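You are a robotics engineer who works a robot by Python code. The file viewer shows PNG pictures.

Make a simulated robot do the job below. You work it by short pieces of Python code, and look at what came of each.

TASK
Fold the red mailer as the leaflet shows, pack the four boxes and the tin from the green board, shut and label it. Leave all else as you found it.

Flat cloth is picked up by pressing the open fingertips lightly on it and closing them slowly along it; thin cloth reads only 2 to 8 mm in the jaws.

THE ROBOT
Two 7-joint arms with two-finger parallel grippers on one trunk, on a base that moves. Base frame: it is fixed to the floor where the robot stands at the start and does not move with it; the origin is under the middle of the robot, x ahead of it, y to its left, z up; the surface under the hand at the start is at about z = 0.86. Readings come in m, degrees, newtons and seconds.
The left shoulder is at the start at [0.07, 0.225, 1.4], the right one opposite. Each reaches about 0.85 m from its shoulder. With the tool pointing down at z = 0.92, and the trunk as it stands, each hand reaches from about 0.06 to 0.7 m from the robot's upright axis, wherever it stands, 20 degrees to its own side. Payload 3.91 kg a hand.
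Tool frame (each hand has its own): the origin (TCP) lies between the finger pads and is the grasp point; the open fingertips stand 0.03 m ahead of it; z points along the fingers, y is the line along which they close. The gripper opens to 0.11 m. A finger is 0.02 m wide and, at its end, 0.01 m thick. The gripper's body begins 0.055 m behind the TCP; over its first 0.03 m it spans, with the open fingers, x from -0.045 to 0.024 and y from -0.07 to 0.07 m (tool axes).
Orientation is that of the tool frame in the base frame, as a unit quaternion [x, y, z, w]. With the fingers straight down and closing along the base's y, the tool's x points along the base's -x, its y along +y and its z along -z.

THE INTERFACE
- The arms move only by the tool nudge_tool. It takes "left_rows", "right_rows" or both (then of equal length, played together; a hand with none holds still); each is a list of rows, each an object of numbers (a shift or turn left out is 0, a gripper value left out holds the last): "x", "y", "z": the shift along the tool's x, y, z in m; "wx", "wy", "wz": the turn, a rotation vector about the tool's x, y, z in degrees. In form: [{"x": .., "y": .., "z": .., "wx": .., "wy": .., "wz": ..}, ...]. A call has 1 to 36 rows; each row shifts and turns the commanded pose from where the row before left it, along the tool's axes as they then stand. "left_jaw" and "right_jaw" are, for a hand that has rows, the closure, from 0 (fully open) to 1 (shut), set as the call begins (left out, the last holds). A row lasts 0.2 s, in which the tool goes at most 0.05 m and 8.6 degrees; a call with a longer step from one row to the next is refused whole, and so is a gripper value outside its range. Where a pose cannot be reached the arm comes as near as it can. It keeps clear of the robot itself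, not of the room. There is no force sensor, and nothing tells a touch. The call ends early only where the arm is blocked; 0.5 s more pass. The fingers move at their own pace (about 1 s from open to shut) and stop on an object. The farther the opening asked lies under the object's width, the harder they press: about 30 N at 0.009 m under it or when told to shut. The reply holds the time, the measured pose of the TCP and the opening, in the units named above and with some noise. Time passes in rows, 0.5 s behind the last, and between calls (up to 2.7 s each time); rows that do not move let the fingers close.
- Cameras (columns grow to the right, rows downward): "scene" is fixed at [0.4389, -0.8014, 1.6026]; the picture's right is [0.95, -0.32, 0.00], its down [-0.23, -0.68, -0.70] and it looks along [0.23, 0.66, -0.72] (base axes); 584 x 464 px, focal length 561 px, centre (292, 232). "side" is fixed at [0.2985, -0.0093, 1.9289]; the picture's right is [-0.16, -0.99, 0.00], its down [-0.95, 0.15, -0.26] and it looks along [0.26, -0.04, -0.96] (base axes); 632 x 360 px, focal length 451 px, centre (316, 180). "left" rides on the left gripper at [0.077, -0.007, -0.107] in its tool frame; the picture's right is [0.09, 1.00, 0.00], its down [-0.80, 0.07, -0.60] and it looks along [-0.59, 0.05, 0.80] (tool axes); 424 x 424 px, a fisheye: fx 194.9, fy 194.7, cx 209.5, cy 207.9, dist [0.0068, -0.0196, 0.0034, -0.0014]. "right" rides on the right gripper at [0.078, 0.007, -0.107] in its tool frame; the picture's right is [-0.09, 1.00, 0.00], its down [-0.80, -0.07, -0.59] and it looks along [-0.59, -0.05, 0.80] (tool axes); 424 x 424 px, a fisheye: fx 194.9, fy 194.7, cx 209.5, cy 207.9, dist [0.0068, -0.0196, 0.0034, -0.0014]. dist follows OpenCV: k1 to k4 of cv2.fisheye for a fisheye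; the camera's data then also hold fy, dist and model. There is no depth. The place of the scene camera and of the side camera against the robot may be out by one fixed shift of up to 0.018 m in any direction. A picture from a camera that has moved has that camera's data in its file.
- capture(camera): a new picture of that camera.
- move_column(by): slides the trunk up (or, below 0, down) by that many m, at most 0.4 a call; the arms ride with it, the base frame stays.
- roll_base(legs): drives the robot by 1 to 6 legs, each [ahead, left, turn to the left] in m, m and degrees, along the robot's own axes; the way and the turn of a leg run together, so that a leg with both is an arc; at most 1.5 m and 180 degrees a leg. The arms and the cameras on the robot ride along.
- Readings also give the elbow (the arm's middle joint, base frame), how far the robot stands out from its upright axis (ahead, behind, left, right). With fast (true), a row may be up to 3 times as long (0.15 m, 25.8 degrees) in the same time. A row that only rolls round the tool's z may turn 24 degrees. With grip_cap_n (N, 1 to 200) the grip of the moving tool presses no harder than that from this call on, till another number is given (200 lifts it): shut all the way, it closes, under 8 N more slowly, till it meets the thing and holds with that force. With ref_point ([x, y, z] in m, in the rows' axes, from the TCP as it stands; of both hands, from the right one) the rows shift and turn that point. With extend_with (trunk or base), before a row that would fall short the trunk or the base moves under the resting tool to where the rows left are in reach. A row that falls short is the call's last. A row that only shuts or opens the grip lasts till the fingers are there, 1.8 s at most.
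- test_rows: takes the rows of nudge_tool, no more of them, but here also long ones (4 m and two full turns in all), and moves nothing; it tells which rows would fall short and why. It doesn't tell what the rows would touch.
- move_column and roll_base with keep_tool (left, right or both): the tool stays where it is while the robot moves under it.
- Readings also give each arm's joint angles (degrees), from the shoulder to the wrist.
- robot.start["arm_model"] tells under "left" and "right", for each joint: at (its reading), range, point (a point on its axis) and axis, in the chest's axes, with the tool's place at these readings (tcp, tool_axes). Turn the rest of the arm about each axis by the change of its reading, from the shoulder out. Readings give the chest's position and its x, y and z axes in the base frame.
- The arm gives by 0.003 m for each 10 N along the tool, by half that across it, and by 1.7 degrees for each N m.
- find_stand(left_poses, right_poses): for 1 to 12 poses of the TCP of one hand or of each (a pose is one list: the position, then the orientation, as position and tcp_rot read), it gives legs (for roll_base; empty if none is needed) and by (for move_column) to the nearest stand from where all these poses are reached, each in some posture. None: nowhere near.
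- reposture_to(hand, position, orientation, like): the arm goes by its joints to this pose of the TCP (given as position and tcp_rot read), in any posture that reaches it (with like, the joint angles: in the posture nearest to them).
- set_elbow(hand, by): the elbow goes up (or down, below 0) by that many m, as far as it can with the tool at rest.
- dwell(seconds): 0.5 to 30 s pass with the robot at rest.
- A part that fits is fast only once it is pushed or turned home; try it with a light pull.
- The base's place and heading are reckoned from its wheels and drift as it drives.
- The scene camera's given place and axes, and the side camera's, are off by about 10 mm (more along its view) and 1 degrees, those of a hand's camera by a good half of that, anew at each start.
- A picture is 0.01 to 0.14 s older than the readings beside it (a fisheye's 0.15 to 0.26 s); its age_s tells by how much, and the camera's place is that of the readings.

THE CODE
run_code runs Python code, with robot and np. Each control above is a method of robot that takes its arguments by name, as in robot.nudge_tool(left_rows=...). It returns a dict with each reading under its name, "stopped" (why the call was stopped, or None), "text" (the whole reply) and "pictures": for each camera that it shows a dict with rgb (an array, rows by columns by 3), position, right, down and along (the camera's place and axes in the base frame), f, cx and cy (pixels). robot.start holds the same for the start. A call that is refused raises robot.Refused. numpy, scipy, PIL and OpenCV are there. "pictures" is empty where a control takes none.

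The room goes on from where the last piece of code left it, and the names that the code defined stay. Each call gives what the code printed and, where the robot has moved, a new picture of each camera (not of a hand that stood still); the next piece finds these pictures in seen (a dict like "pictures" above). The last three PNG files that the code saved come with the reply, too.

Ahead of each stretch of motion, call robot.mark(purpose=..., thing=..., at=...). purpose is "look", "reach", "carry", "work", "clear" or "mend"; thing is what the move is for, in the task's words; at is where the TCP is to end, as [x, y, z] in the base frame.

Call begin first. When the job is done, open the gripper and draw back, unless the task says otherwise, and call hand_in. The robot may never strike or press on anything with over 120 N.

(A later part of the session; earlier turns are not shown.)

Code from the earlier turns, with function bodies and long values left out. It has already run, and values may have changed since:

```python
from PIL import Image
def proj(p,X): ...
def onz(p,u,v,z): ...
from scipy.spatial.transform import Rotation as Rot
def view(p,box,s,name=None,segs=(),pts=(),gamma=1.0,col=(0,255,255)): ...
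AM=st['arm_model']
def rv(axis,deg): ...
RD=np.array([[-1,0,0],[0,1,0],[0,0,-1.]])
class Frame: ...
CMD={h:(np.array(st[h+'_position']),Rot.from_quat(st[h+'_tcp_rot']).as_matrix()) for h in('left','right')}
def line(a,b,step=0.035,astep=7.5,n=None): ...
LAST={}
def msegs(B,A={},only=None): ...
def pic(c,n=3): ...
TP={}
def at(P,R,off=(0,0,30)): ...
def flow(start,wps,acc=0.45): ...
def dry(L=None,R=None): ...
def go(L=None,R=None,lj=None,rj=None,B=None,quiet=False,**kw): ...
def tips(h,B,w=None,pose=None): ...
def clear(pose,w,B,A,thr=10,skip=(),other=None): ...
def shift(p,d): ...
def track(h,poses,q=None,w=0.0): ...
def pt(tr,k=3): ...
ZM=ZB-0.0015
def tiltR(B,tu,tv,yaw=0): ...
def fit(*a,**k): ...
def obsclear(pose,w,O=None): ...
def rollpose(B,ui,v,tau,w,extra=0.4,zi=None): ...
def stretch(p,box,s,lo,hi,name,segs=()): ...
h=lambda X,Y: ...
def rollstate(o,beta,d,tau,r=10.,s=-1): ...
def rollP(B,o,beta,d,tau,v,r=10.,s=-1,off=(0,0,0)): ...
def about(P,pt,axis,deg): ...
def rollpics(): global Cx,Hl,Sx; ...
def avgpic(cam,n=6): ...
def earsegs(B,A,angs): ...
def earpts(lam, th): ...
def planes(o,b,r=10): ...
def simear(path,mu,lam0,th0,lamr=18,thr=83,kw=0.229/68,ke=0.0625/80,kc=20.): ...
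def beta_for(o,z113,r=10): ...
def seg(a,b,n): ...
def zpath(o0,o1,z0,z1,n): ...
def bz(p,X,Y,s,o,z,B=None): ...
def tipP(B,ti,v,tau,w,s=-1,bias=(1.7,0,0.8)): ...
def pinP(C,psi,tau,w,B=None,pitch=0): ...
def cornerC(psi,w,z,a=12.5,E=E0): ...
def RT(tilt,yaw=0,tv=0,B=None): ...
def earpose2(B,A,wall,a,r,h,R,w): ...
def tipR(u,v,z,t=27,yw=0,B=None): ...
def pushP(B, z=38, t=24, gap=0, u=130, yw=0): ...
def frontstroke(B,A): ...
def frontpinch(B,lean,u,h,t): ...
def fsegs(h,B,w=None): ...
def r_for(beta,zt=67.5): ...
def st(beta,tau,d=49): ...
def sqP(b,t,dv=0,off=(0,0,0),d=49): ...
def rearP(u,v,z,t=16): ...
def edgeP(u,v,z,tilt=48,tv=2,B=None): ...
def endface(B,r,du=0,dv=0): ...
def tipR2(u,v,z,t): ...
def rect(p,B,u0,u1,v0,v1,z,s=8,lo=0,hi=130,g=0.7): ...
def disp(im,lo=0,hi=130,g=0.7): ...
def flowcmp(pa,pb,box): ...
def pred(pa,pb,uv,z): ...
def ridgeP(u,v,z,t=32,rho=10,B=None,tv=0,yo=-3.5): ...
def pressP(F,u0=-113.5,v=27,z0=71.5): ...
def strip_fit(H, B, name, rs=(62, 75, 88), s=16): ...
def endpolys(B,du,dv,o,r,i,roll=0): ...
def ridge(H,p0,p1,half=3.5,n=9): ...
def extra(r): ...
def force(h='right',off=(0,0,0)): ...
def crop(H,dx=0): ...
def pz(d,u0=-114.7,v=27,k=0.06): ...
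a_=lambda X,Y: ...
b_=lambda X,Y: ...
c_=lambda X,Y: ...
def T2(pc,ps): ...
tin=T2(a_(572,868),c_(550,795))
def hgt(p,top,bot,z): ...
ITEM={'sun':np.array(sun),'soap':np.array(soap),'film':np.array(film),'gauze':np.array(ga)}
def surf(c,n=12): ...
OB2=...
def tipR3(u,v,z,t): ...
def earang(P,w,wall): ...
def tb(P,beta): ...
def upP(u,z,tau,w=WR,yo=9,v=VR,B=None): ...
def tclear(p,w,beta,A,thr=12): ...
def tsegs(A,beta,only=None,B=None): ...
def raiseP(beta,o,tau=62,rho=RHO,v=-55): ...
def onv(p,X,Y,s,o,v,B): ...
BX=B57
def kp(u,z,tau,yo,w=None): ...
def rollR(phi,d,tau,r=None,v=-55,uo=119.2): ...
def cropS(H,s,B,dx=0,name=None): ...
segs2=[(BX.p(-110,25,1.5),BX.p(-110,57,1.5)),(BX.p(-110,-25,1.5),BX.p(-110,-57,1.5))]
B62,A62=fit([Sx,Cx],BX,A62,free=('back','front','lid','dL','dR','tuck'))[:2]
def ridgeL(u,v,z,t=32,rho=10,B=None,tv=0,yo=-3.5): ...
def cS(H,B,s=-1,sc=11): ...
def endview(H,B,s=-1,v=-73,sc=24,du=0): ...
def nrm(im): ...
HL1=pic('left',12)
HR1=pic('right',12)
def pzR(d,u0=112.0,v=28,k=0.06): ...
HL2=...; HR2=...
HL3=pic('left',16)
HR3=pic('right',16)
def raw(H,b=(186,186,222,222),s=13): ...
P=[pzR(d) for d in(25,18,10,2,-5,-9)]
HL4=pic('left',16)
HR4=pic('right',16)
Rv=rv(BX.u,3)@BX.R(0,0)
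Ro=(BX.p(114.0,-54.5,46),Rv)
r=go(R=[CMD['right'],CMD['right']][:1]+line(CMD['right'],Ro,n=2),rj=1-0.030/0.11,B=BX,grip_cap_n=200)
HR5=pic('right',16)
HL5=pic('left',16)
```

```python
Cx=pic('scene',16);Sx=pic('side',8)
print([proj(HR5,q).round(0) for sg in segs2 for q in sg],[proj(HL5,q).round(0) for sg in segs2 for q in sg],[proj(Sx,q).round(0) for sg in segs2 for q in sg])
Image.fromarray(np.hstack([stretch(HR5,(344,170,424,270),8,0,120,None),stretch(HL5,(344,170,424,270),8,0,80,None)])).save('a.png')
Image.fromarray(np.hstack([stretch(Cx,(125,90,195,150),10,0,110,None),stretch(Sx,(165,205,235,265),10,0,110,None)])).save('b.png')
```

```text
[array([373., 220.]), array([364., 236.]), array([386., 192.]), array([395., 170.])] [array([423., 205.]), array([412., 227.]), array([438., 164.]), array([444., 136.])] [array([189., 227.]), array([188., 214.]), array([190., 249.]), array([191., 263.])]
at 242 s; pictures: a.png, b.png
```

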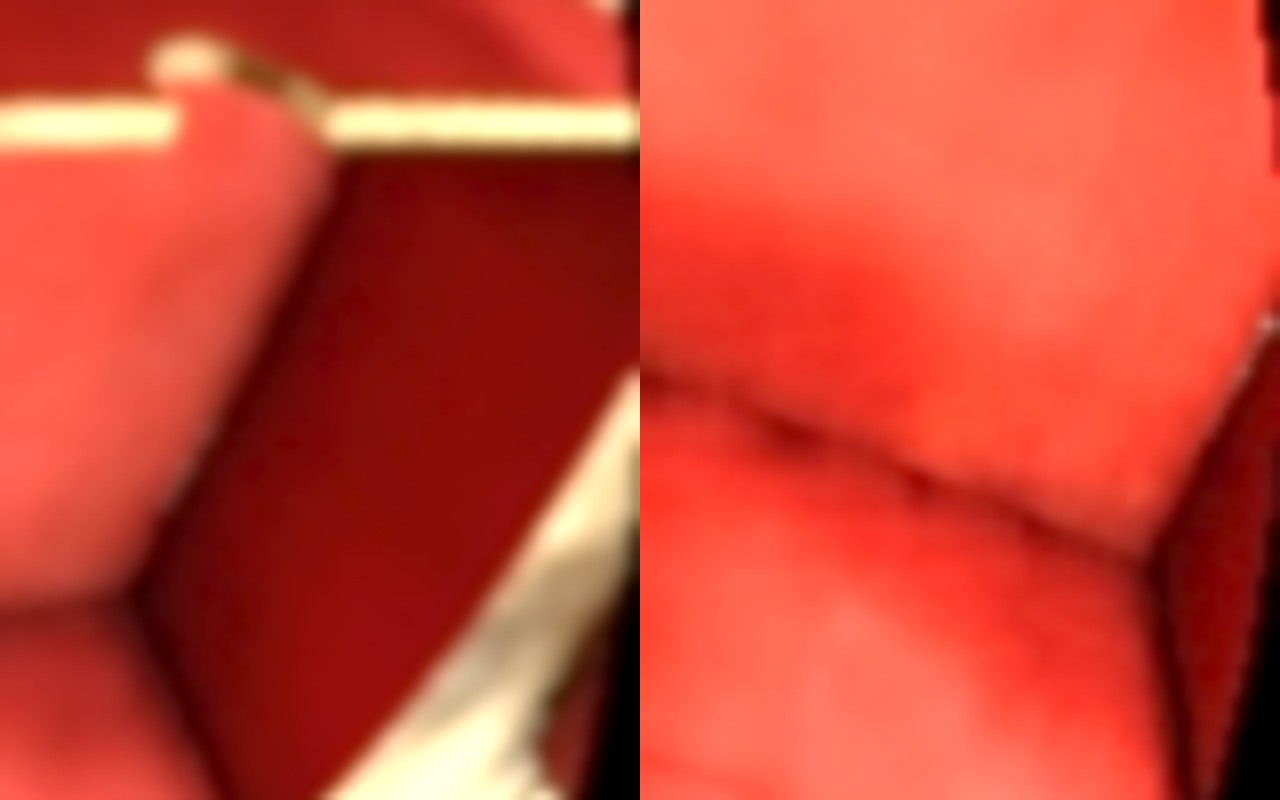

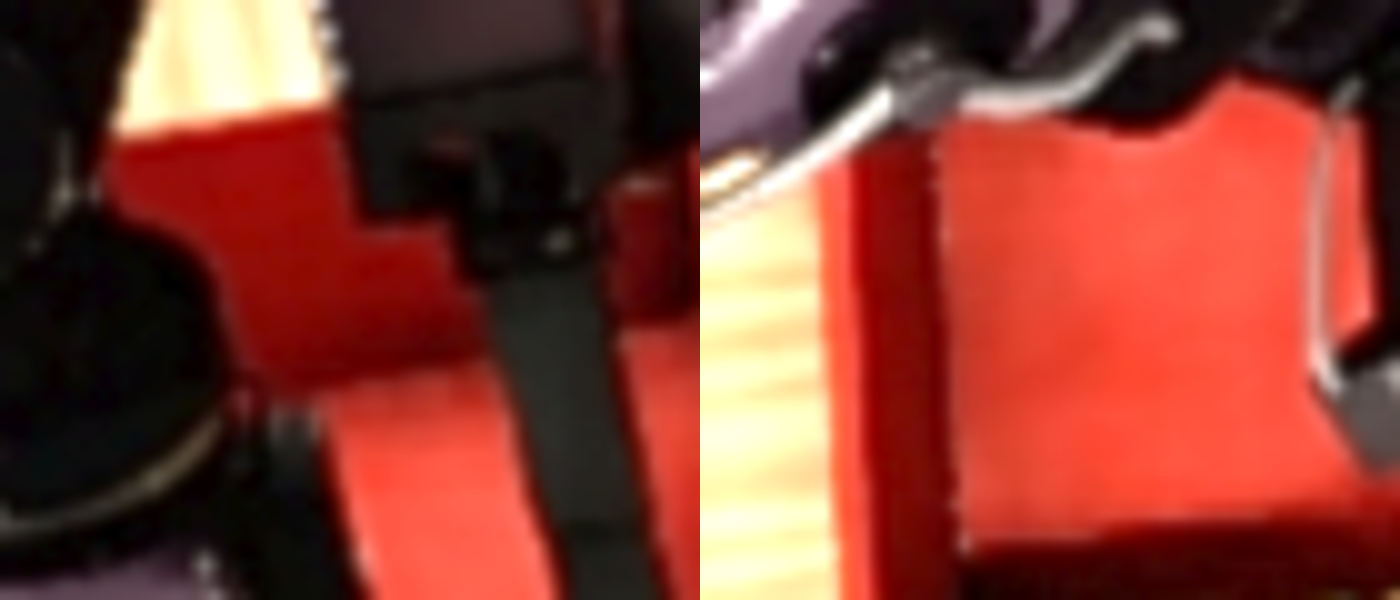

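```python
for k,c in ITEM.items():
    e=[(c[(i+1)%4]-c[i])[:2]*1000 for i in range(4)]; L=[np.linalg.norm(x) for x in e]
    i=0 if L[0]>L[1] else 1; d=e[i]-e[i+2]; print(k,c.mean(0).round(4),np.round(L,1),'long axis deg',round(np.degrees(np.arctan2(d[1],d[0]))%180,1))
print(tin)
for h in('right',):
    for a,rg,p_,ax in zip(AM[h]['at'],AM[h]['range'],AM[h]['point'],AM[h]['axis']): print(a,rg,p_,ax)
    print(AM[h]['tcp'])
print(LAST['r']['text'][-900:])
Cx=pic('scene',8);Sx=pic('side',8)
view(Sx,(330,20,580,260),5,'a.png',gamma=0.7)
view(Cx,(140,180,484,464),4,'b.png',gamma=0.7)
```

```text
sun [ 0.5294 -0.2295  0.8909] [26.4 70.4 26.4 71. ] long axis deg 114.3
soap [ 0.4451 -0.2359  0.8895] [74.3 47.7 74.3 49.1] long axis deg 153.4
film [ 0.4945 -0.4801  0.8853] [ 55.2 109.4  56.  108. ] long axis deg 81.1
gauze [ 0.6464 -0.5036  0.8899] [75.2 55.8 75.8 54.3] long axis deg 145.6
[ 0.45958069 -0.33240611  0.88654937]
1.28 [-66.0, 170.0] [0.0658, -0.1577, 0.0001] [0.0, -1.0, -0.0019]
-0.41 [-23.0, 147.0] [0.0658, -0.2277, 0.0] [-0.9997, 0.0, -0.0254]
-34.28 [-147.0, 147.0] [0.0681, -0.2269, -0.09] [0.0254, 0.0092, -0.9996]
112.91 [2.0, 144.0] [0.09, -0.2137, -0.2994] [0.5632, -0.8263, 0.0067]
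0.89 [-84.0, 84.0] [0.3109, -0.0623, -0.1999] [0.3448, 0.2276, -0.9106]
-114.08 [-115.0, 115.0] [0.3678, -0.0246, -0.1689] [0.5514, -0.8342, 0.0003]
33.46 [-172.0, 172.0] [0.3681, -0.0245, -0.2239] [0.0049, 0.0029, -1.0]
[0.3688, -0.0241, -0.3589]
clock: 242.4
left_position: [0.5144, 0.0476, 0.9687]
left_tcp_rot: [0.085, 0.955, -0.283, 0.017]
left_gripper_width: 0.0
left_joint angles: [76.0, 16.7, -94.3, 82.9, -50.5, 2.8, 143.0]
left_elbow: [0.3831, 0.4426, 1.2458]
right_position: [0.4307, 0.0344, 0.9067]
right_tcp_rot: [0.012, 1.0, 0.001, 0.028]
right_gripper_width: 0.0303
right_joint angles: [80.5, 34.3, -108.1, 107.6, -68.7, -17.6, 163.0]
right_elbow: [0.354, -0.2256, 1.2718]
right joints allow a turn about the tool's z of: [10.0, -350.0]
trunk travel left (down, up): [-0.815, 0.125]
robot x, y, heading: [0.0292, 0.1534, -0.1]
stands out: [0.537, 0.265, 0.358, 0.45]
chest position: [0.0375, 0.1498, 1.3189]
chest axes: [[1.0, -0.0019, -0.0045], [0.0019, 1.0, 0.0005], [0.0045, -0.0005, 1.0]]
at 242 s; pictures: a.png, b.png
```

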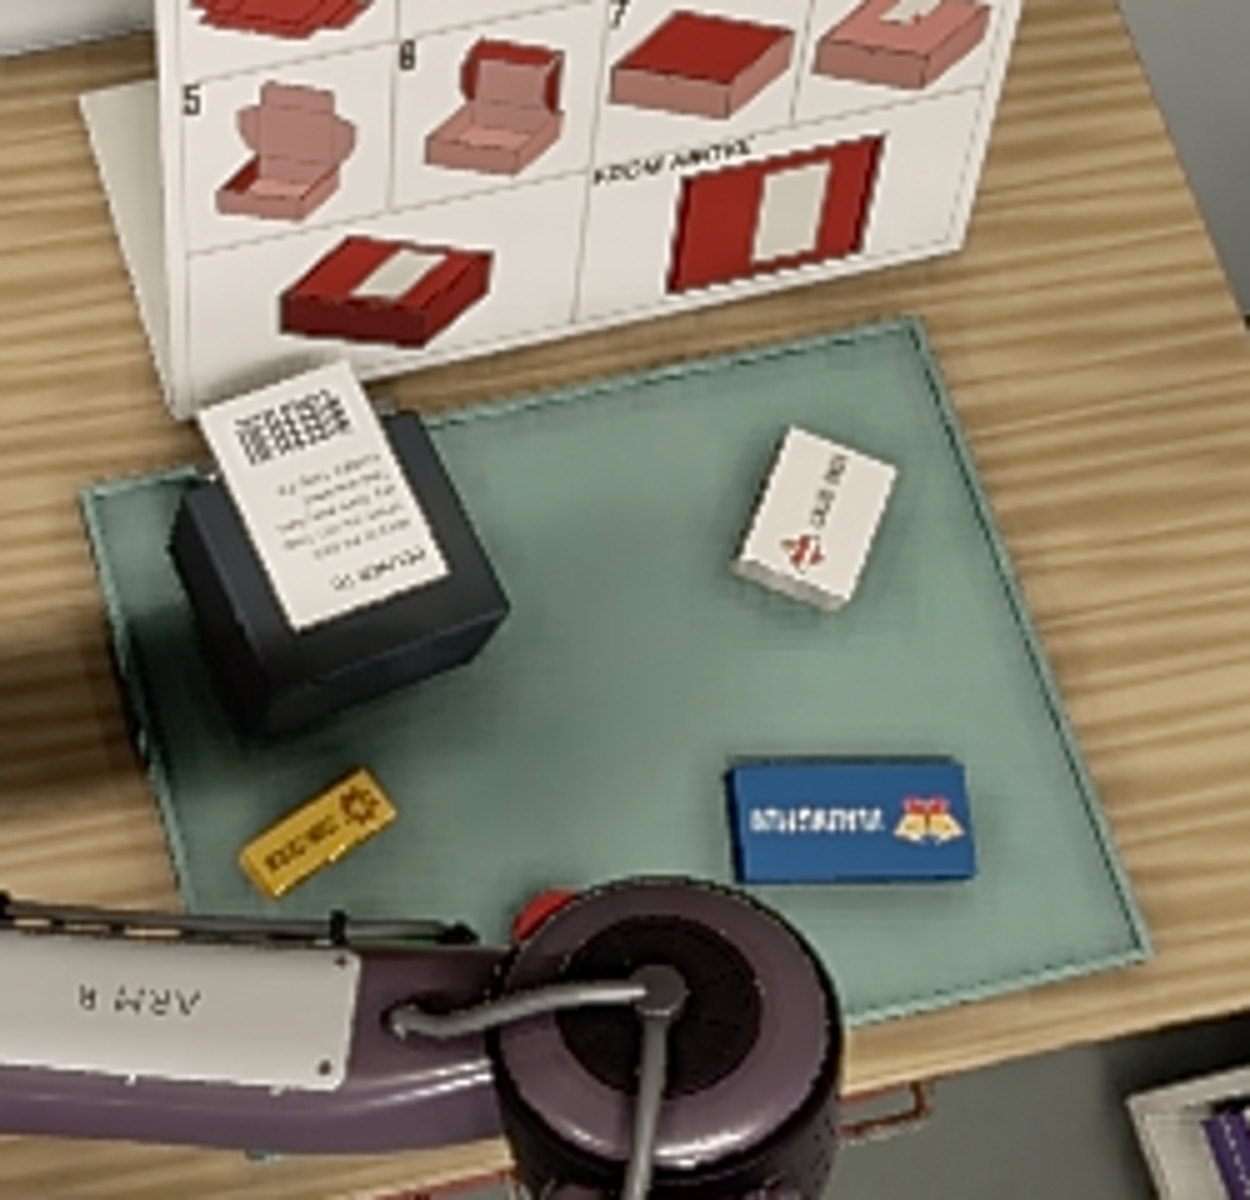

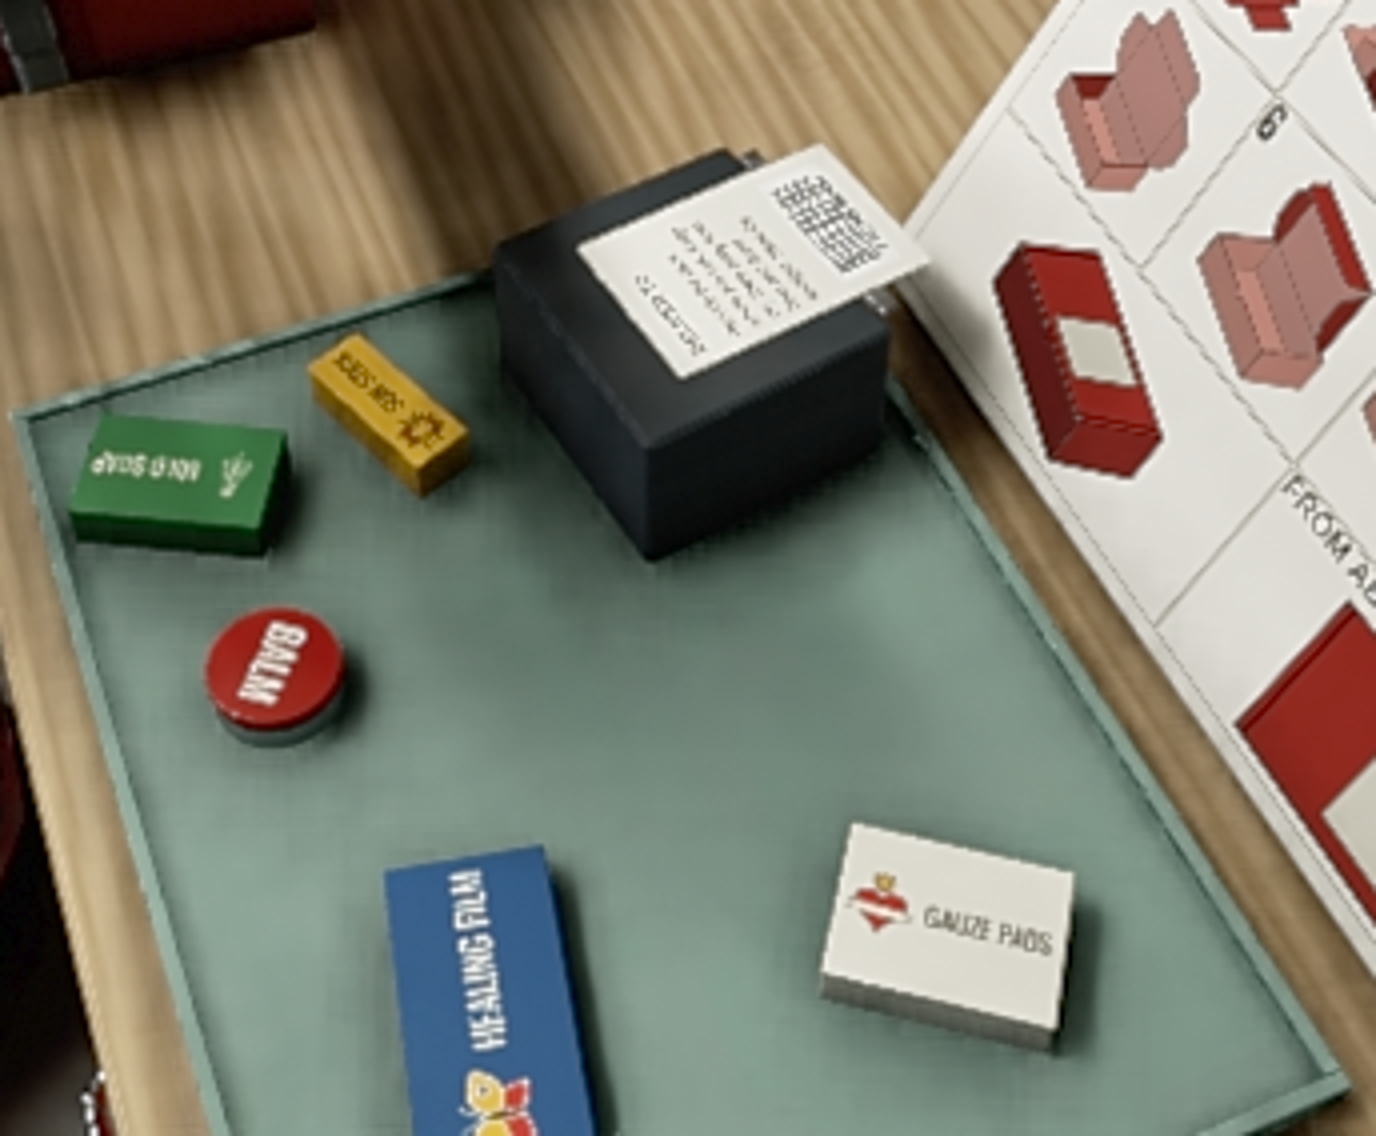

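```python
A62.update(rR=89,iR=91,rL=84,iL=96)
def yawR(psi,tilt=0):
    R=rv([0,0,1],psi)@RD
    return rv([np.sin(np.radians(psi)),-np.cos(np.radians(psi)),0],tilt)@R if tilt else R
print(yawR(0,10)[:,2])
def lridge(u,z,t=10,v=5): return at(BX.p(u,v,z),tiltR(BX,-t,0,0))
for t in(6,10,14):
    hv=lridge(-107,80,t)
    PL=flow(CMD['left'],[(at(BX.p(20,20,98),tiltR(BX,20,0,-5)),0.225,0.04),(lridge(-95,96,t-2,8),0.2,0.015),(hv,0.1)])
    print(t,len(PL),dry(L=PL+[lridge(-107,45,t)])[:150]); pt(track('left',PL),20)
ZB_=0.870
c=ITEM['soap'].mean(0)
for psi in(-26.6,153.4):
    P=at([c[0],c[1],0.95],yawR(psi))
    PR=flow(CMD['right'],[(shift(CMD['right'],[0,0,80]),0.17,0.012),(P,0.225)])
    print(psi,len(PR),dry(R=PR)[:150]); tr=track('right',PR); pt(tr,20)
    Q=at(BX.p(-58,-31,6),yawR(BX.ang+90)); pt(track('right',line(P,Q),tr[-1][0]),20)
```

```text
[ 0.17364818  0.         -0.98480775]
6 8 every row is in reach
   [77, 18, -95, 84, -53, 3, 144] 0.0 0.0
   [88, 24, -104, 93, -81, -4, 158] 0.0 0.0
10 8 every row is in reach
   [77, 19, -95, 85, -53, 3, 144] 0.0 0.0
   [89, 20, -106, 91, -83, -4, 160] 0.0 0.0
14 9 every row is in reach
   [77, 18, -95, 84, -53, 3, 144] 0.0 0.0
   [92, 15, -111, 89, -83, -2, 162] 0.0 0.0
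-26.6 10 every row is in reach
   [82, 34, -107, 109, -71, -16, 164] 0.0 0.0
   [91, 75, -105, 105, -76, -4, 146] 0.0 0.0
   [90, 72, -106, 107, -75, -4, 144] 0.0 0.0
   [79, 0, -107, 76, -71, -6, 78] 0.0 0.0
153.4 24 every row is in reach
   [82, 34, -107, 108, -71, -16, 164] 0.0 0.0
   [102, 72, -118, 109, -72, -2, -12] 0.0 0.0
   [103, 74, -120, 106, -72, -1, -33] 0.0 0.0
   [101, 70, -119, 108, -71, -2, -21] 0.0 0.0
   [77, 0, -104, 75, -73, -9, 76] 0.0 0.0
at 242 s; pictures: scene, side
```

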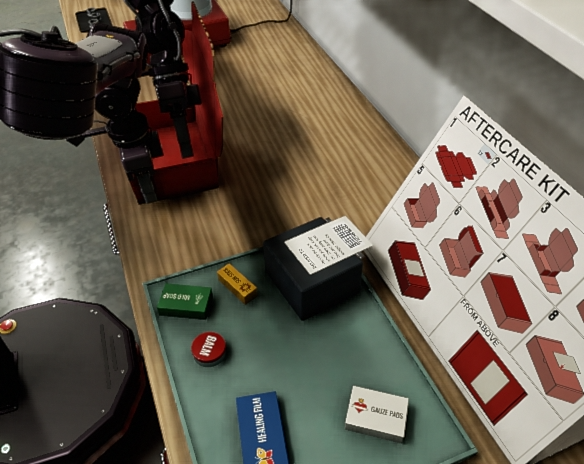

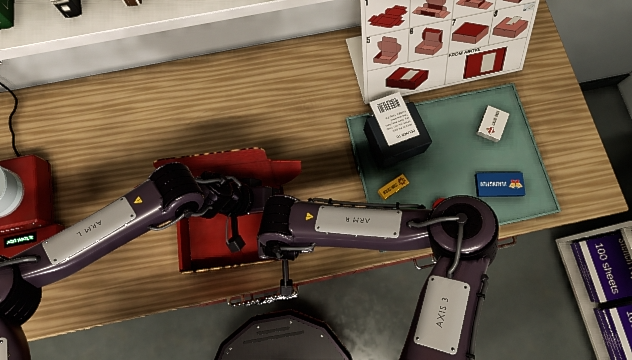

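```python
hv=lridge(-107,77,8)
PL=flow(CMD['left'],[(at(BX.p(20,20,96),tiltR(BX,20,0,-5)),0.225,0.04),(lridge(-92,92,6,8),0.2,0.015),(hv,0.1)])
for i,p in enumerate(PL):
    c={k:x for k,x in clear(p,0.0,BX,A62,8,other=(TP['right'],0.03)).items() if x<8}
    if c: print(i,BX.inv(p[0]+p[1][:,2]*0.03).round(0).tolist(),c)
t=dry(L=PL); print(t,len(PL))
if 'every row' in t:
    robot.mark(purpose='reach',thing='top of the left inner wall of the red mailer',at=hv[0].round(4).tolist())
    r=go(L=PL,B=BX)
    HL6=pic('left',16);HR6=pic('right',20)
    ridl=[(BX.p(-111.5,-73,71),BX.p(-111.5,72,71)),(BX.p(-118.6,-73,69.9),BX.p(-118.6,72,69.9)),(BX.p(-110,-72,1.5),BX.p(-110,72,1.5))]
    Image.fromarray(np.hstack([stretch(HL6,(160,50,260,220),6,0,170,None),stretch(HL6,(160,50,260,220),6,0,170,None,ridl)])).save('a.png')
    stretch(HR6,(344,170,424,270),9,0,120,'b.png')
```

```text
0 [98.0, 26.0, 86.0] {'body/oth_wrist29': 7.3, 'wrist/oth_wrist29': 5.6}
1 [64.0, 23.0, 90.0] {'body/oth_wrist29': 6.1}
every row is in reach 8
left pos [0.4953 0.2468 0.9669] ('box', [-100.2, 4.7, 105.9]) err [ 2.6 -0.3 -0.8] rot [ 0.1 -0.2 -0.2] w 0.0 q [95.5, 19.1, -114.6, 93.8, -74.3, 1.1, 162.6]
right pos [0.4312 0.0347 0.9066] ('box', [113.4, -54.5, 45.6]) err [-0.6 -0.  -0.4] rot [ 0.2 -0.  -0.1] w 0.0303 q [80.3, 34.2, -108.3, 107.3, -68.4, -17.8, 162.8]
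t 245.1 chest [0.0376, 0.1504, 1.3221] base [0.0292, 0.1535, -0.1]
at 245 s; pictures: scene, left, side, a.png, b.png
```

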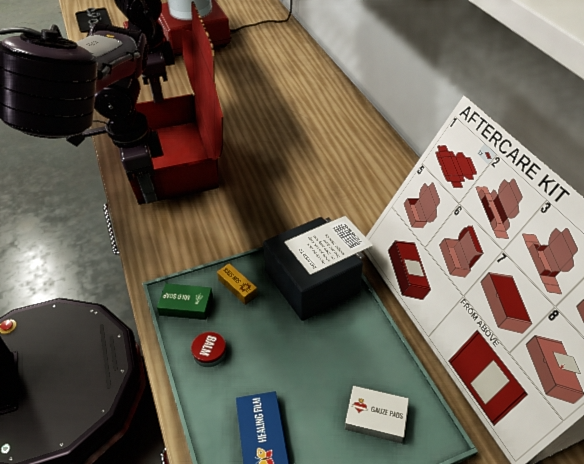

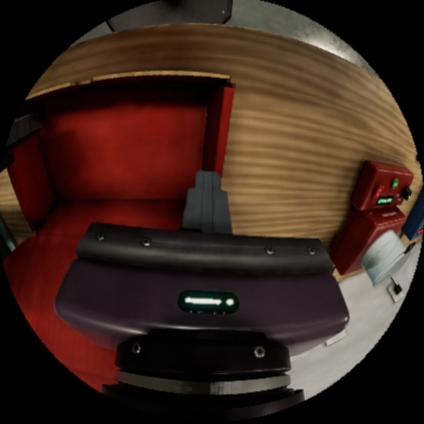

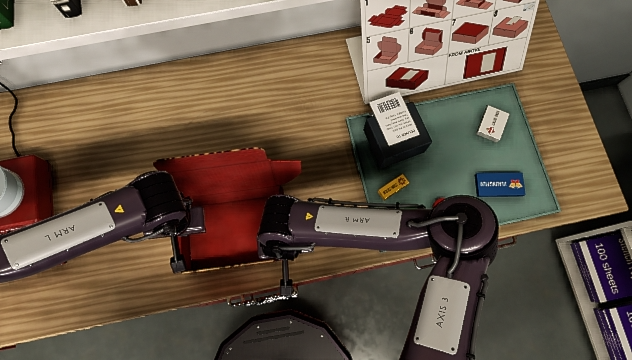

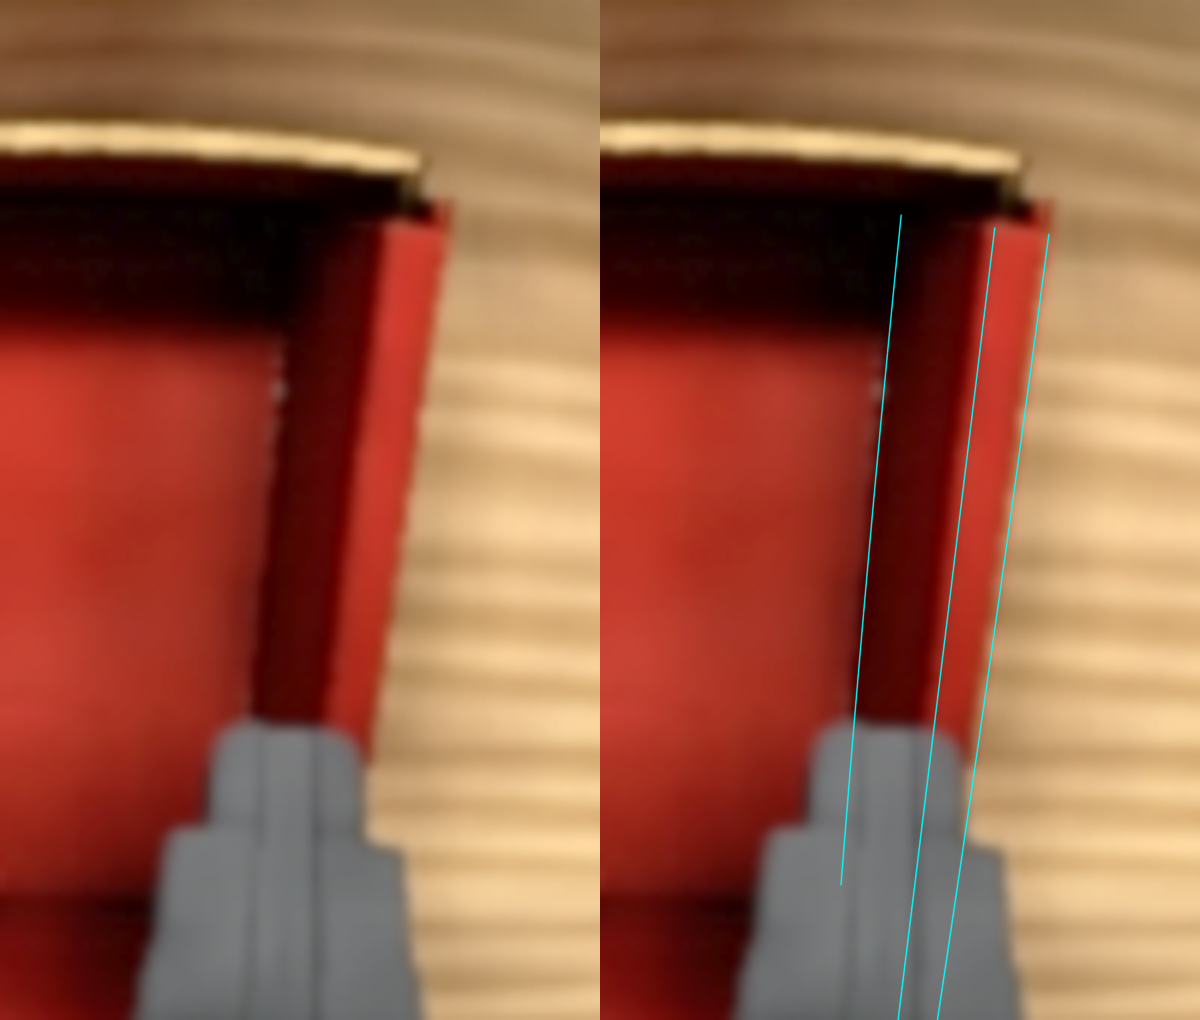

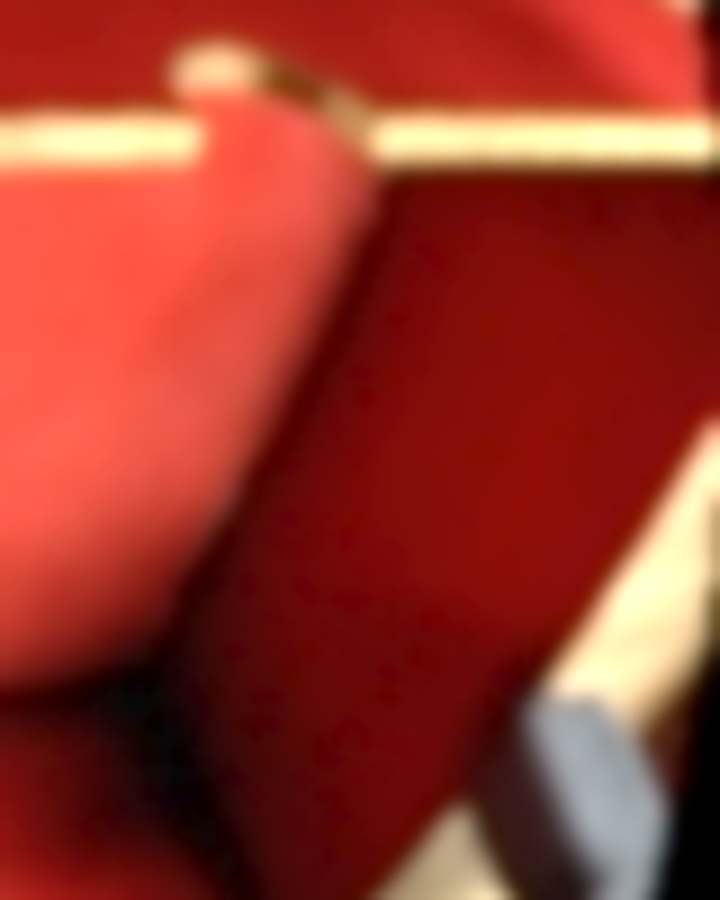

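```python
P=[lridge(-108+0.04*max(0,71-z),z,8) for z in(74,70,65,59,53.5,50,49)]
t=dry(L=P); print(t)
if 'every row' in t:
    robot.mark(purpose='work',thing='left inner wall of the red mailer (press its tabs home)',at=P[-1][0].round(4).tolist())
    r=go(L=P,B=BX); extra(r); print(force('left'))
    HL7=pic('left',16);HR7=pic('right',20)
    Image.fromarray(np.hstack([stretch(H,(180,60,250,200),7,0,170,None) for H in(HL6,HL7)])).save('a.png')
    Image.fromarray(np.hstack([stretch(H,(344,170,424,270),8,0,120,None) for H in(HR6,HR7)])).save('b.png')
```

```text
every row is in reach
left pos [0.4942 0.2486 0.9394] ('box', [-101.9, 3.5, 78.4]) err [ 1.1 -1.5 -0.3] rot [-0.  -0.   0.1] w 0.0 q [92.4, 18.4, -115.9, 91.4, -72.2, -1.0, 161.7]
right pos [0.4322 0.0359 0.9069] ('box', [112.1, -53.5, 45.9]) err [-1.9  1.  -0.1] rot [0.2 0.1 0. ] w 0.0303 q [80.3, 34.3, -108.2, 107.5, -68.5, -17.8, 162.9]
t 247.1 chest [0.0374, 0.1506, 1.3219] base [0.0294, 0.1535, -0.1]
along -0 N, across by twist 1 N, across defl 1.9 mm
at 247 s; pictures: scene, left, side, a.png, b.png
```

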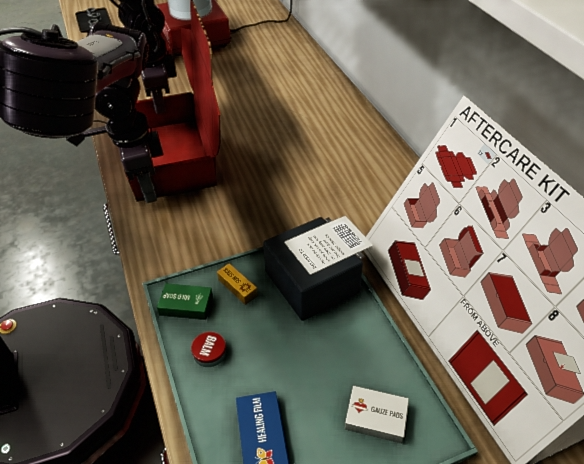

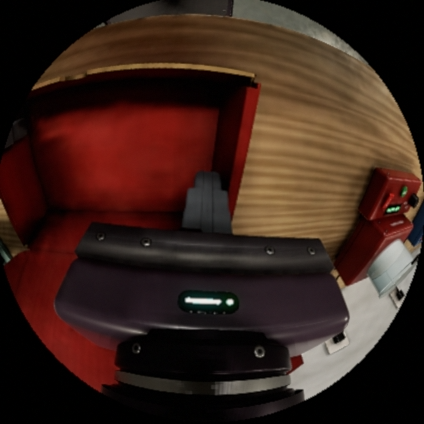

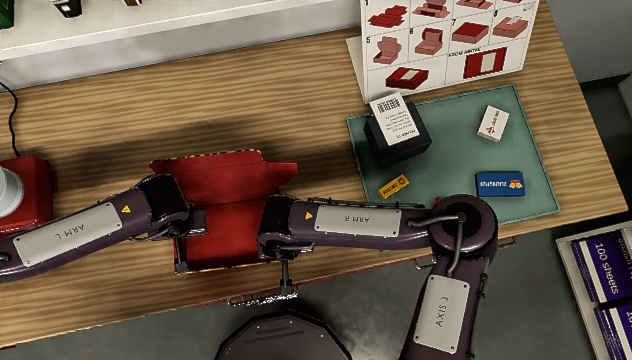

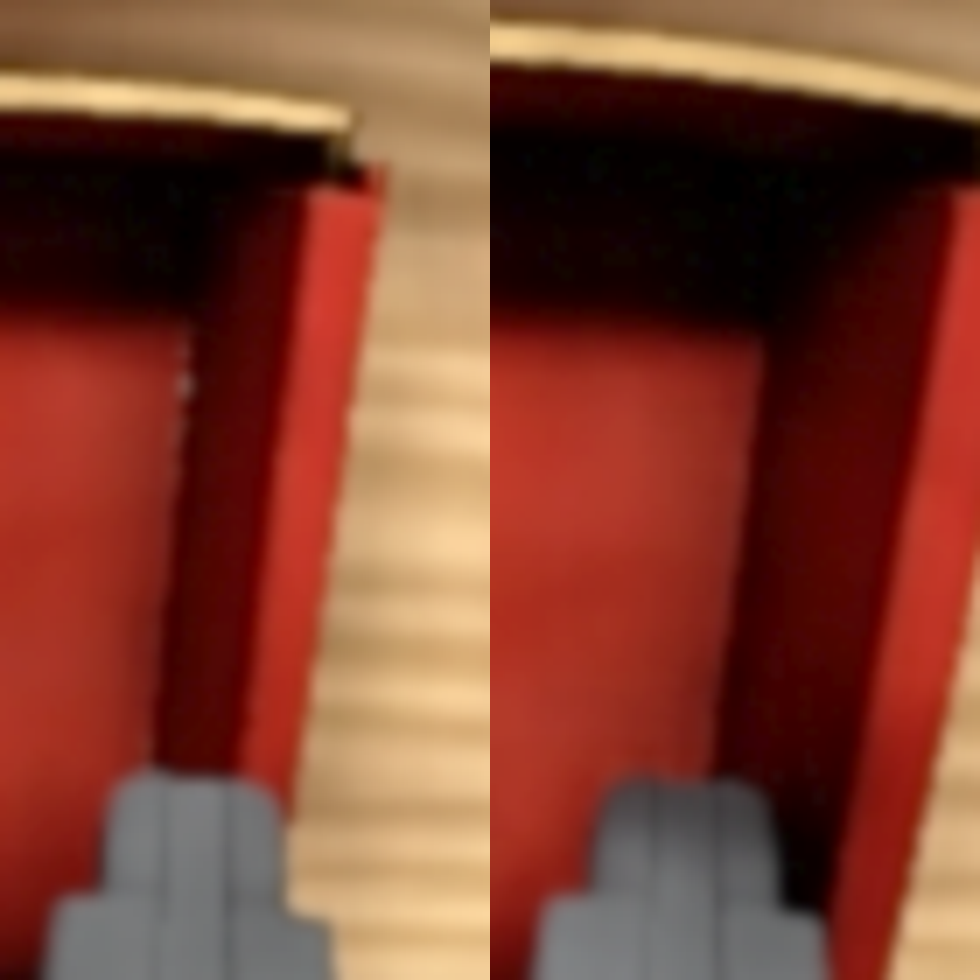

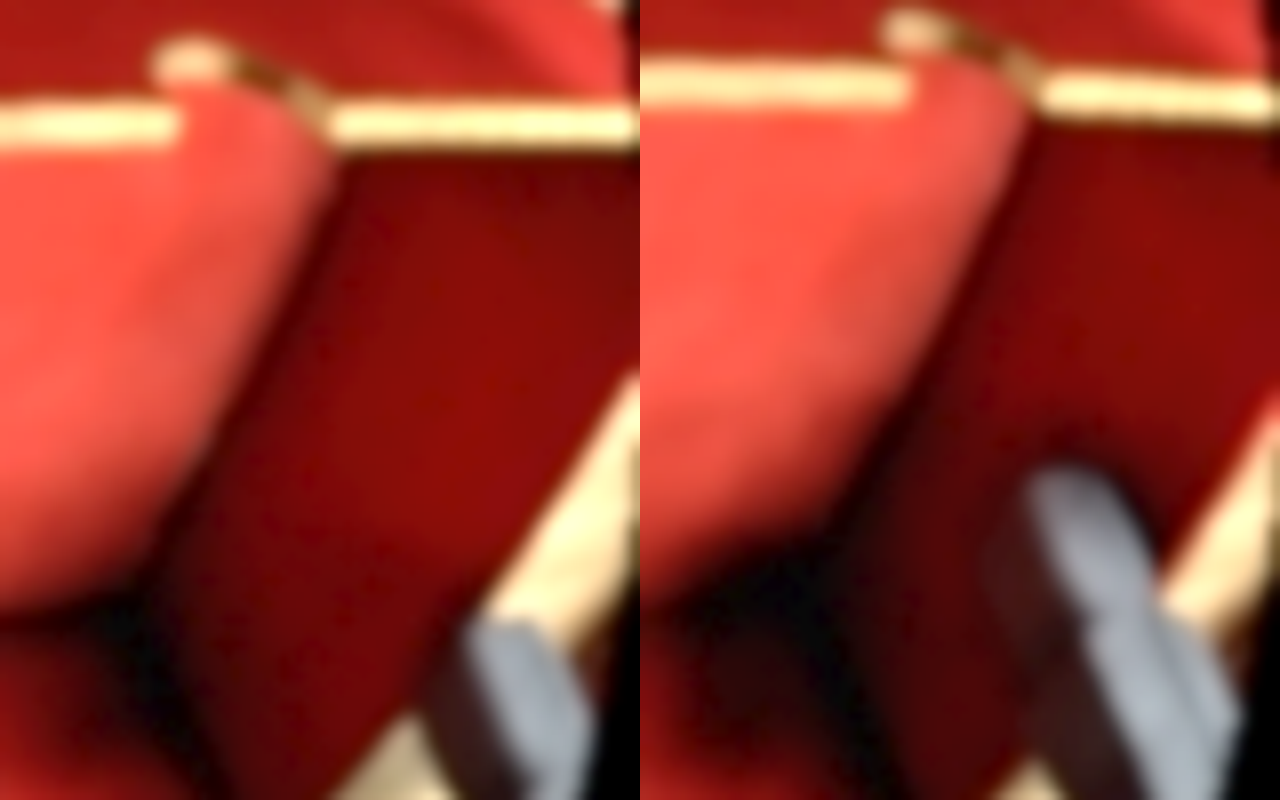

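```python
Cx=pic('scene',12);Sx=pic('side',12)
B63,A63=fit([Sx,Cx],Frame(*BX.p(-8,-2,0)[:2],BX.ang,ZM),A62,free=('back','lid','dL','dR','tuck'))[:2]
print(BX.inv(B63.o),B63.ang)
Image.fromarray(np.hstack([view(HR7,(150,140,270,240),6,gamma=0.5),stretch(HL7,(200,60,280,160),6,0,170,None)])).save('a.png')
Image.fromarray(np.hstack([stretch(Cx,(125,90,195,150),10,0,110,None),stretch(Sx,(160,215,230,275),10,0,110,None)])).save('b.png')
Image.fromarray(np.hstack([view(HL7,(0,0,424,310),2.2,None,msegs(B63,A63),gamma=0.55),view(HR7,(0,0,424,310),2.2,None,msegs(B63,A63),gamma=0.55)])).save('c.png')
```

```text
fit [486.47 156.29  -2.82] {'back': np.float64(82.7), 'lid': np.float64(2.6), 'dL': np.float64(20.1), 'dR': np.float64(0.4), 'tuck': np.float64(4.3)} n [164, 213] med 0.67
[-9.47445869 -2.05959244  0.        ] -2.8159379797972193
at 247 s; pictures: a.png, b.png, c.png
```

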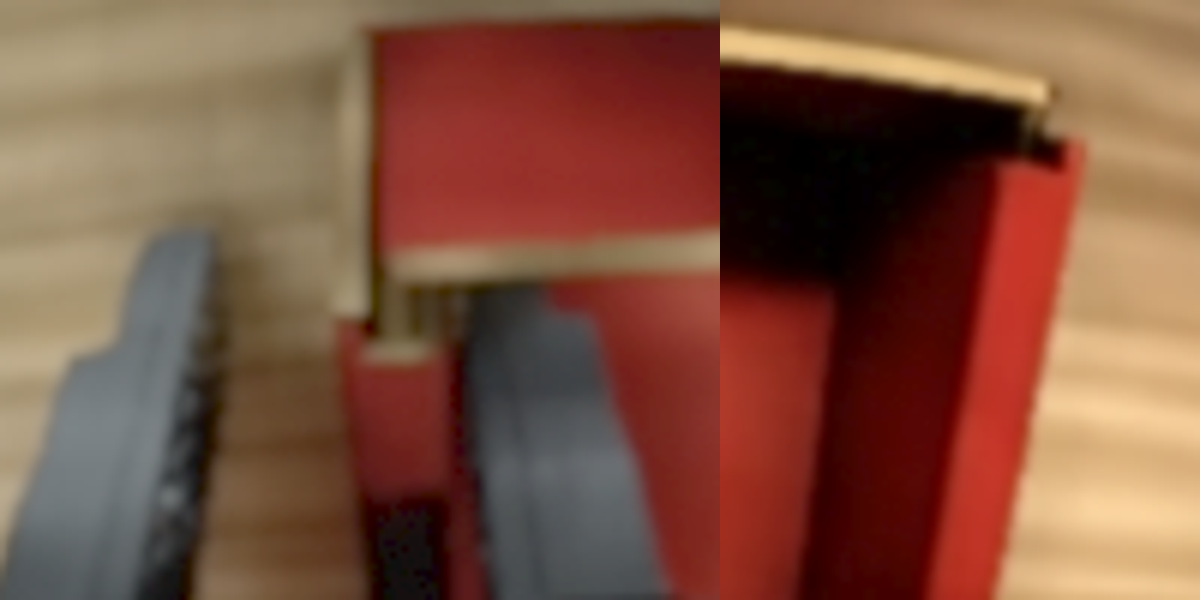

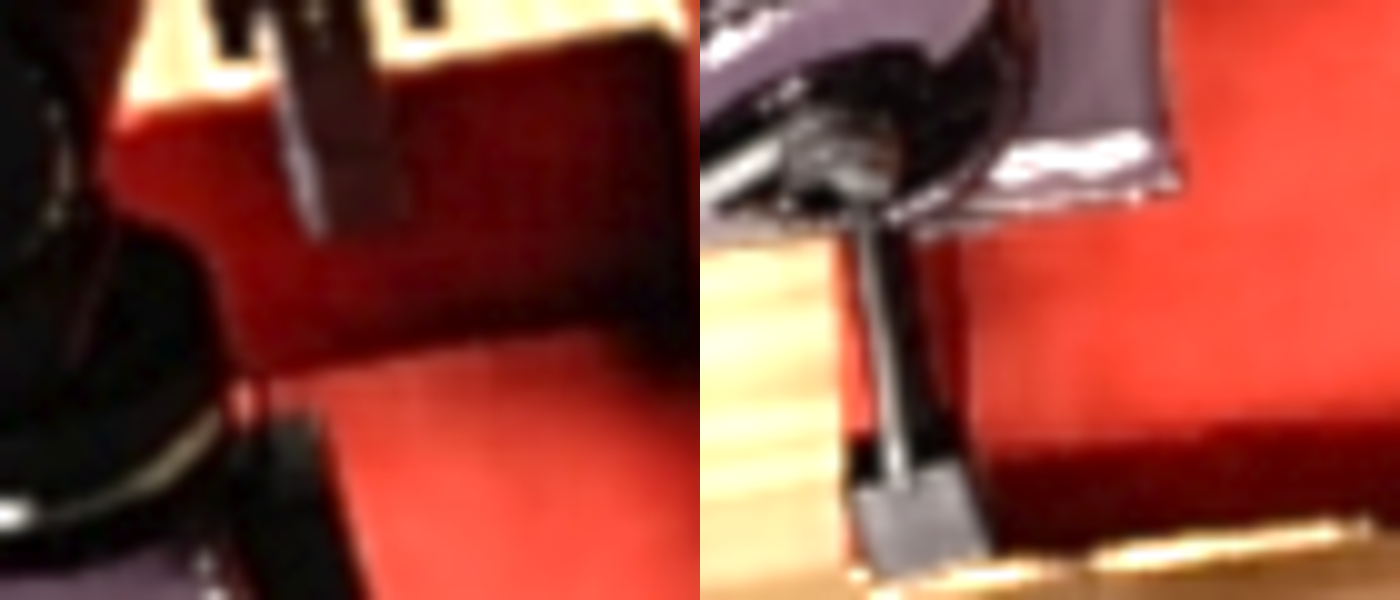

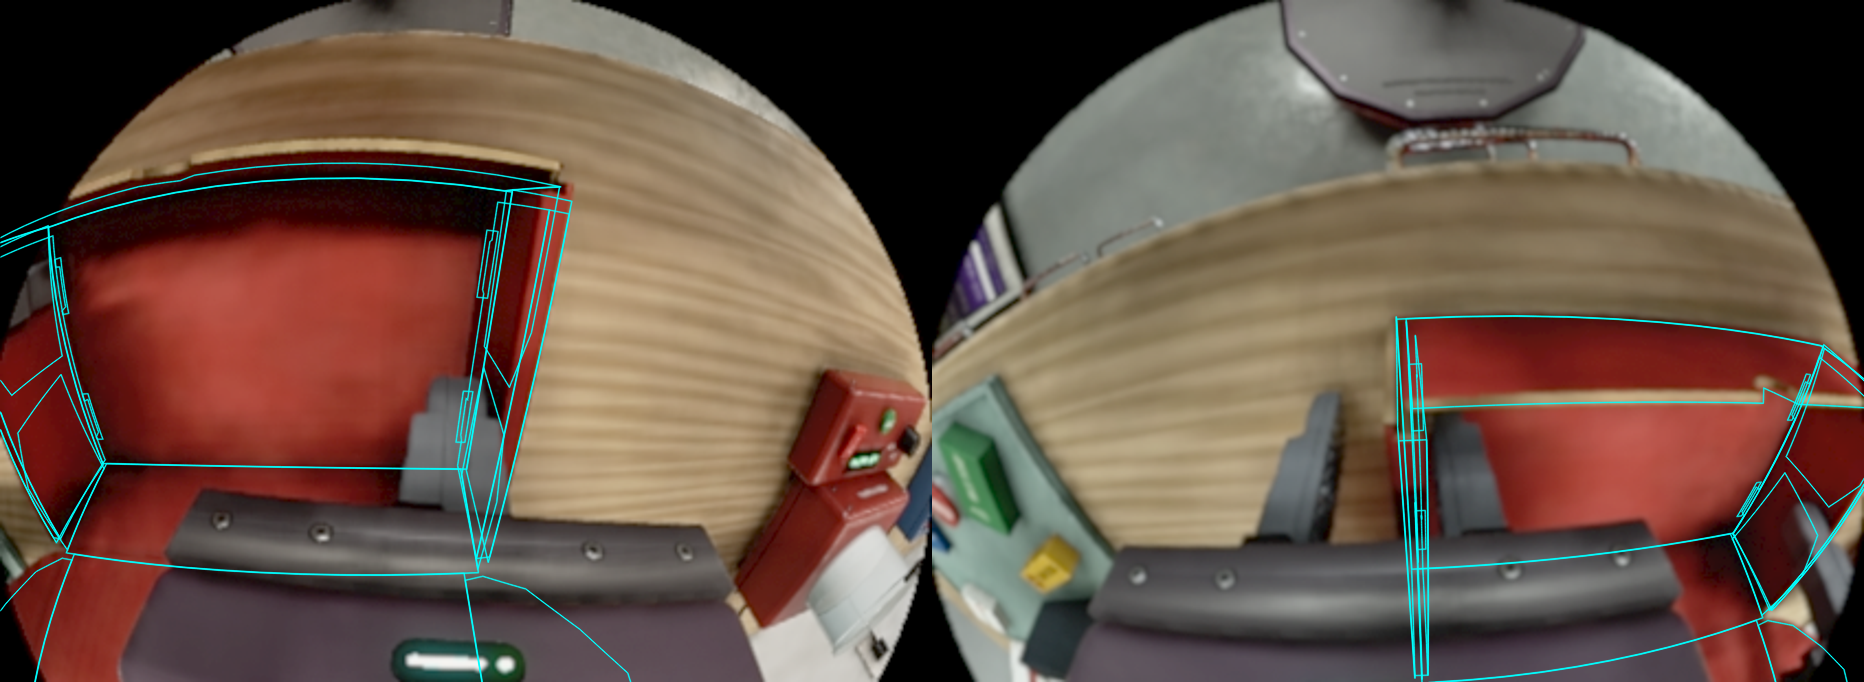

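```python
def corners(H,pts): return [BX.inv(onz(H,x,y,ZM+z/1000)).round(1).tolist() for x,y,z in pts]
print(corners(HL7,[(200+(1082-720)/6-.4,60+142/6-.4,68.5),(200+(997-720)/6-.4,60+168/6-.4,70),(200+(930-720)/6-.4,60+590/6-.4,70)]))
print(corners(HR7,[(150+335/6-.4,140+320/6-.4,68.5),(150+445/6-.4,140+362/6-.4,70),(150+345/6-.4,140+33/6-.4,0)]))
```

```text
[[-128.9, -81.2, 68.5], [-119.6, -76.6, 70.0], [-119.7, -27.9, 70.0]]
[[109.3, -82.7, 68.5], [100.4, -78.7, 70.0], [109.4, -80.9, 0.0]]
at 247 s; pictures: none, as the robot has not moved
```

```python
B63=Frame(*BX.p(-9.7,-4.6,0)[:2],-1.6,ZM); A63={**A62,'rL':89,'iL':91,'back':86,'lid':-1}
fit([Sx,Cx],B63,A63,free=('lid','dL','dR','tuck'),rng=(4,2.5))
BXold=BX; BX=B63
print(tips('left',BX,0).round(1).tolist()); print(tips('right',BX).round(1).tolist())
c=ITEM['soap'].mean(0)
hvS=at([c[0],c[1],0.935],yawR(-26.6))
r0=shift(CMD['right'],BX.M@[-7,3,30]); r1=shift(CMD['right'],BX.M@[-9,4,82])
PR=flow(CMD['right'],[(r0,0.14,0.01),(r1,0.2,0.012),(at([0.44,-0.12,0.965],yawR(-14)),0.225,0.05),(hvS,0.2)])
l1=shift(CMD['left'],BX.M@[6,-4,52])
park=at([0.44,0.50,1.02],rv([1,0,0],-12)@yawR(0,18))
PL=flow(CMD['left'],[(l1,0.16,0.012),(at(BX.p(-190,-30,125),tiltR(BX,2,6,0)),0.225,0.04),(park,0.225)])
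for i,p in enumerate(PR): print('R',i,BX.inv(p[0]+p[1][:,2]*0.03).round(0).tolist(),clear(p,0.03,BX,A63,8),obsclear(p,0.075,OB2))
for i,p in enumerate(PL): print('L',i,BX.inv(p[0]+p[1][:,2]*0.03).round(0).tolist(),clear(p,0.0,BX,A63,12))
print(dry(L=PL,R=PR)); pt(track('left',PL),20)
```

```text
fit [486.65 155.86  -2.7 ] {'lid': np.float64(-1.9), 'dL': np.float64(15.4), 'dR': np.float64(-1.1), 'tuck': np.float64(5.0)} n [168, 210] med 0.71
[[-87.5, 17.7, 47.5], [-87.4, -2.3, 47.5], [-96.5, 17.6, 48.7], [-96.3, -2.4, 48.7], [-96.5, 17.6, 48.7], [-96.3, -2.4, 48.7], [-105.4, 17.5, 50.0], [-105.2, -2.5, 50.0]]
[[146.1, -36.6, 16.4], [146.2, -56.6, 15.3], [137.1, -36.7, 16.5], [137.2, -56.6, 15.4], [106.8, -36.8, 16.5], [106.9, -56.8, 15.4], [97.8, -36.9, 16.5], [97.9, -56.8, 15.4]]
R 0 [121.0, -46.0, 30.0] {'fing/rR': 5.9, 'tip/iR': 5.9, 'fing/iR': 5.9} (156, 'fing')
R 1 [116.0, -44.0, 60.0] {} (166, 'tip')
R 2 [119.0, -44.0, 96.0] {} (177, 'tip')
R 3 [159.0, -42.0, 100.0] {} (144, 'tip')
R 4 [200.0, -40.0, 101.0] {} (115, 'tip')
R 5 [241.0, -38.0, 102.0] {} (94, 'tip')
R 6 [281.0, -36.0, 100.0] {} (77, 'tip')
R 7 [318.0, -33.0, 93.0] {} (65, 'tip')
R 8 [353.0, -31.0, 84.0] {} (56, 'tip')
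R 9 [381.0, -29.0, 77.0] {} (49, 'tip')
R 10 [393.0, -28.0, 74.0] {} (47, 'tip')
L 0 [-96.0, 8.0, 64.0] {'tip/eBL': 10.6, 'tip/rL': 7.2, 'tip/iL': 6.8}
L 1 [-93.0, 6.0, 91.0] {}
L 2 [-118.0, -4.0, 107.0] {}
L 3 [-154.0, -17.0, 116.0] {}
L 4 [-190.0, -28.0, 125.0] {}
L 5 [-228.0, -36.0, 133.0] {}
L 6 [-266.0, -42.0, 142.0] {}
L 7 [-304.0, -48.0, 150.0] {}
L 8 [-330.0, -52.0, 156.0] {}
L 9 [-342.0, -54.0, 159.0] {}
every row is in reach
   [93, 19, -115, 92, -73, 0, 162] 0.0 0.0
   [108, 97, -113, 124, -66, -2, 118] 0.0 0.0
at 247 s; pictures: scene, side
```

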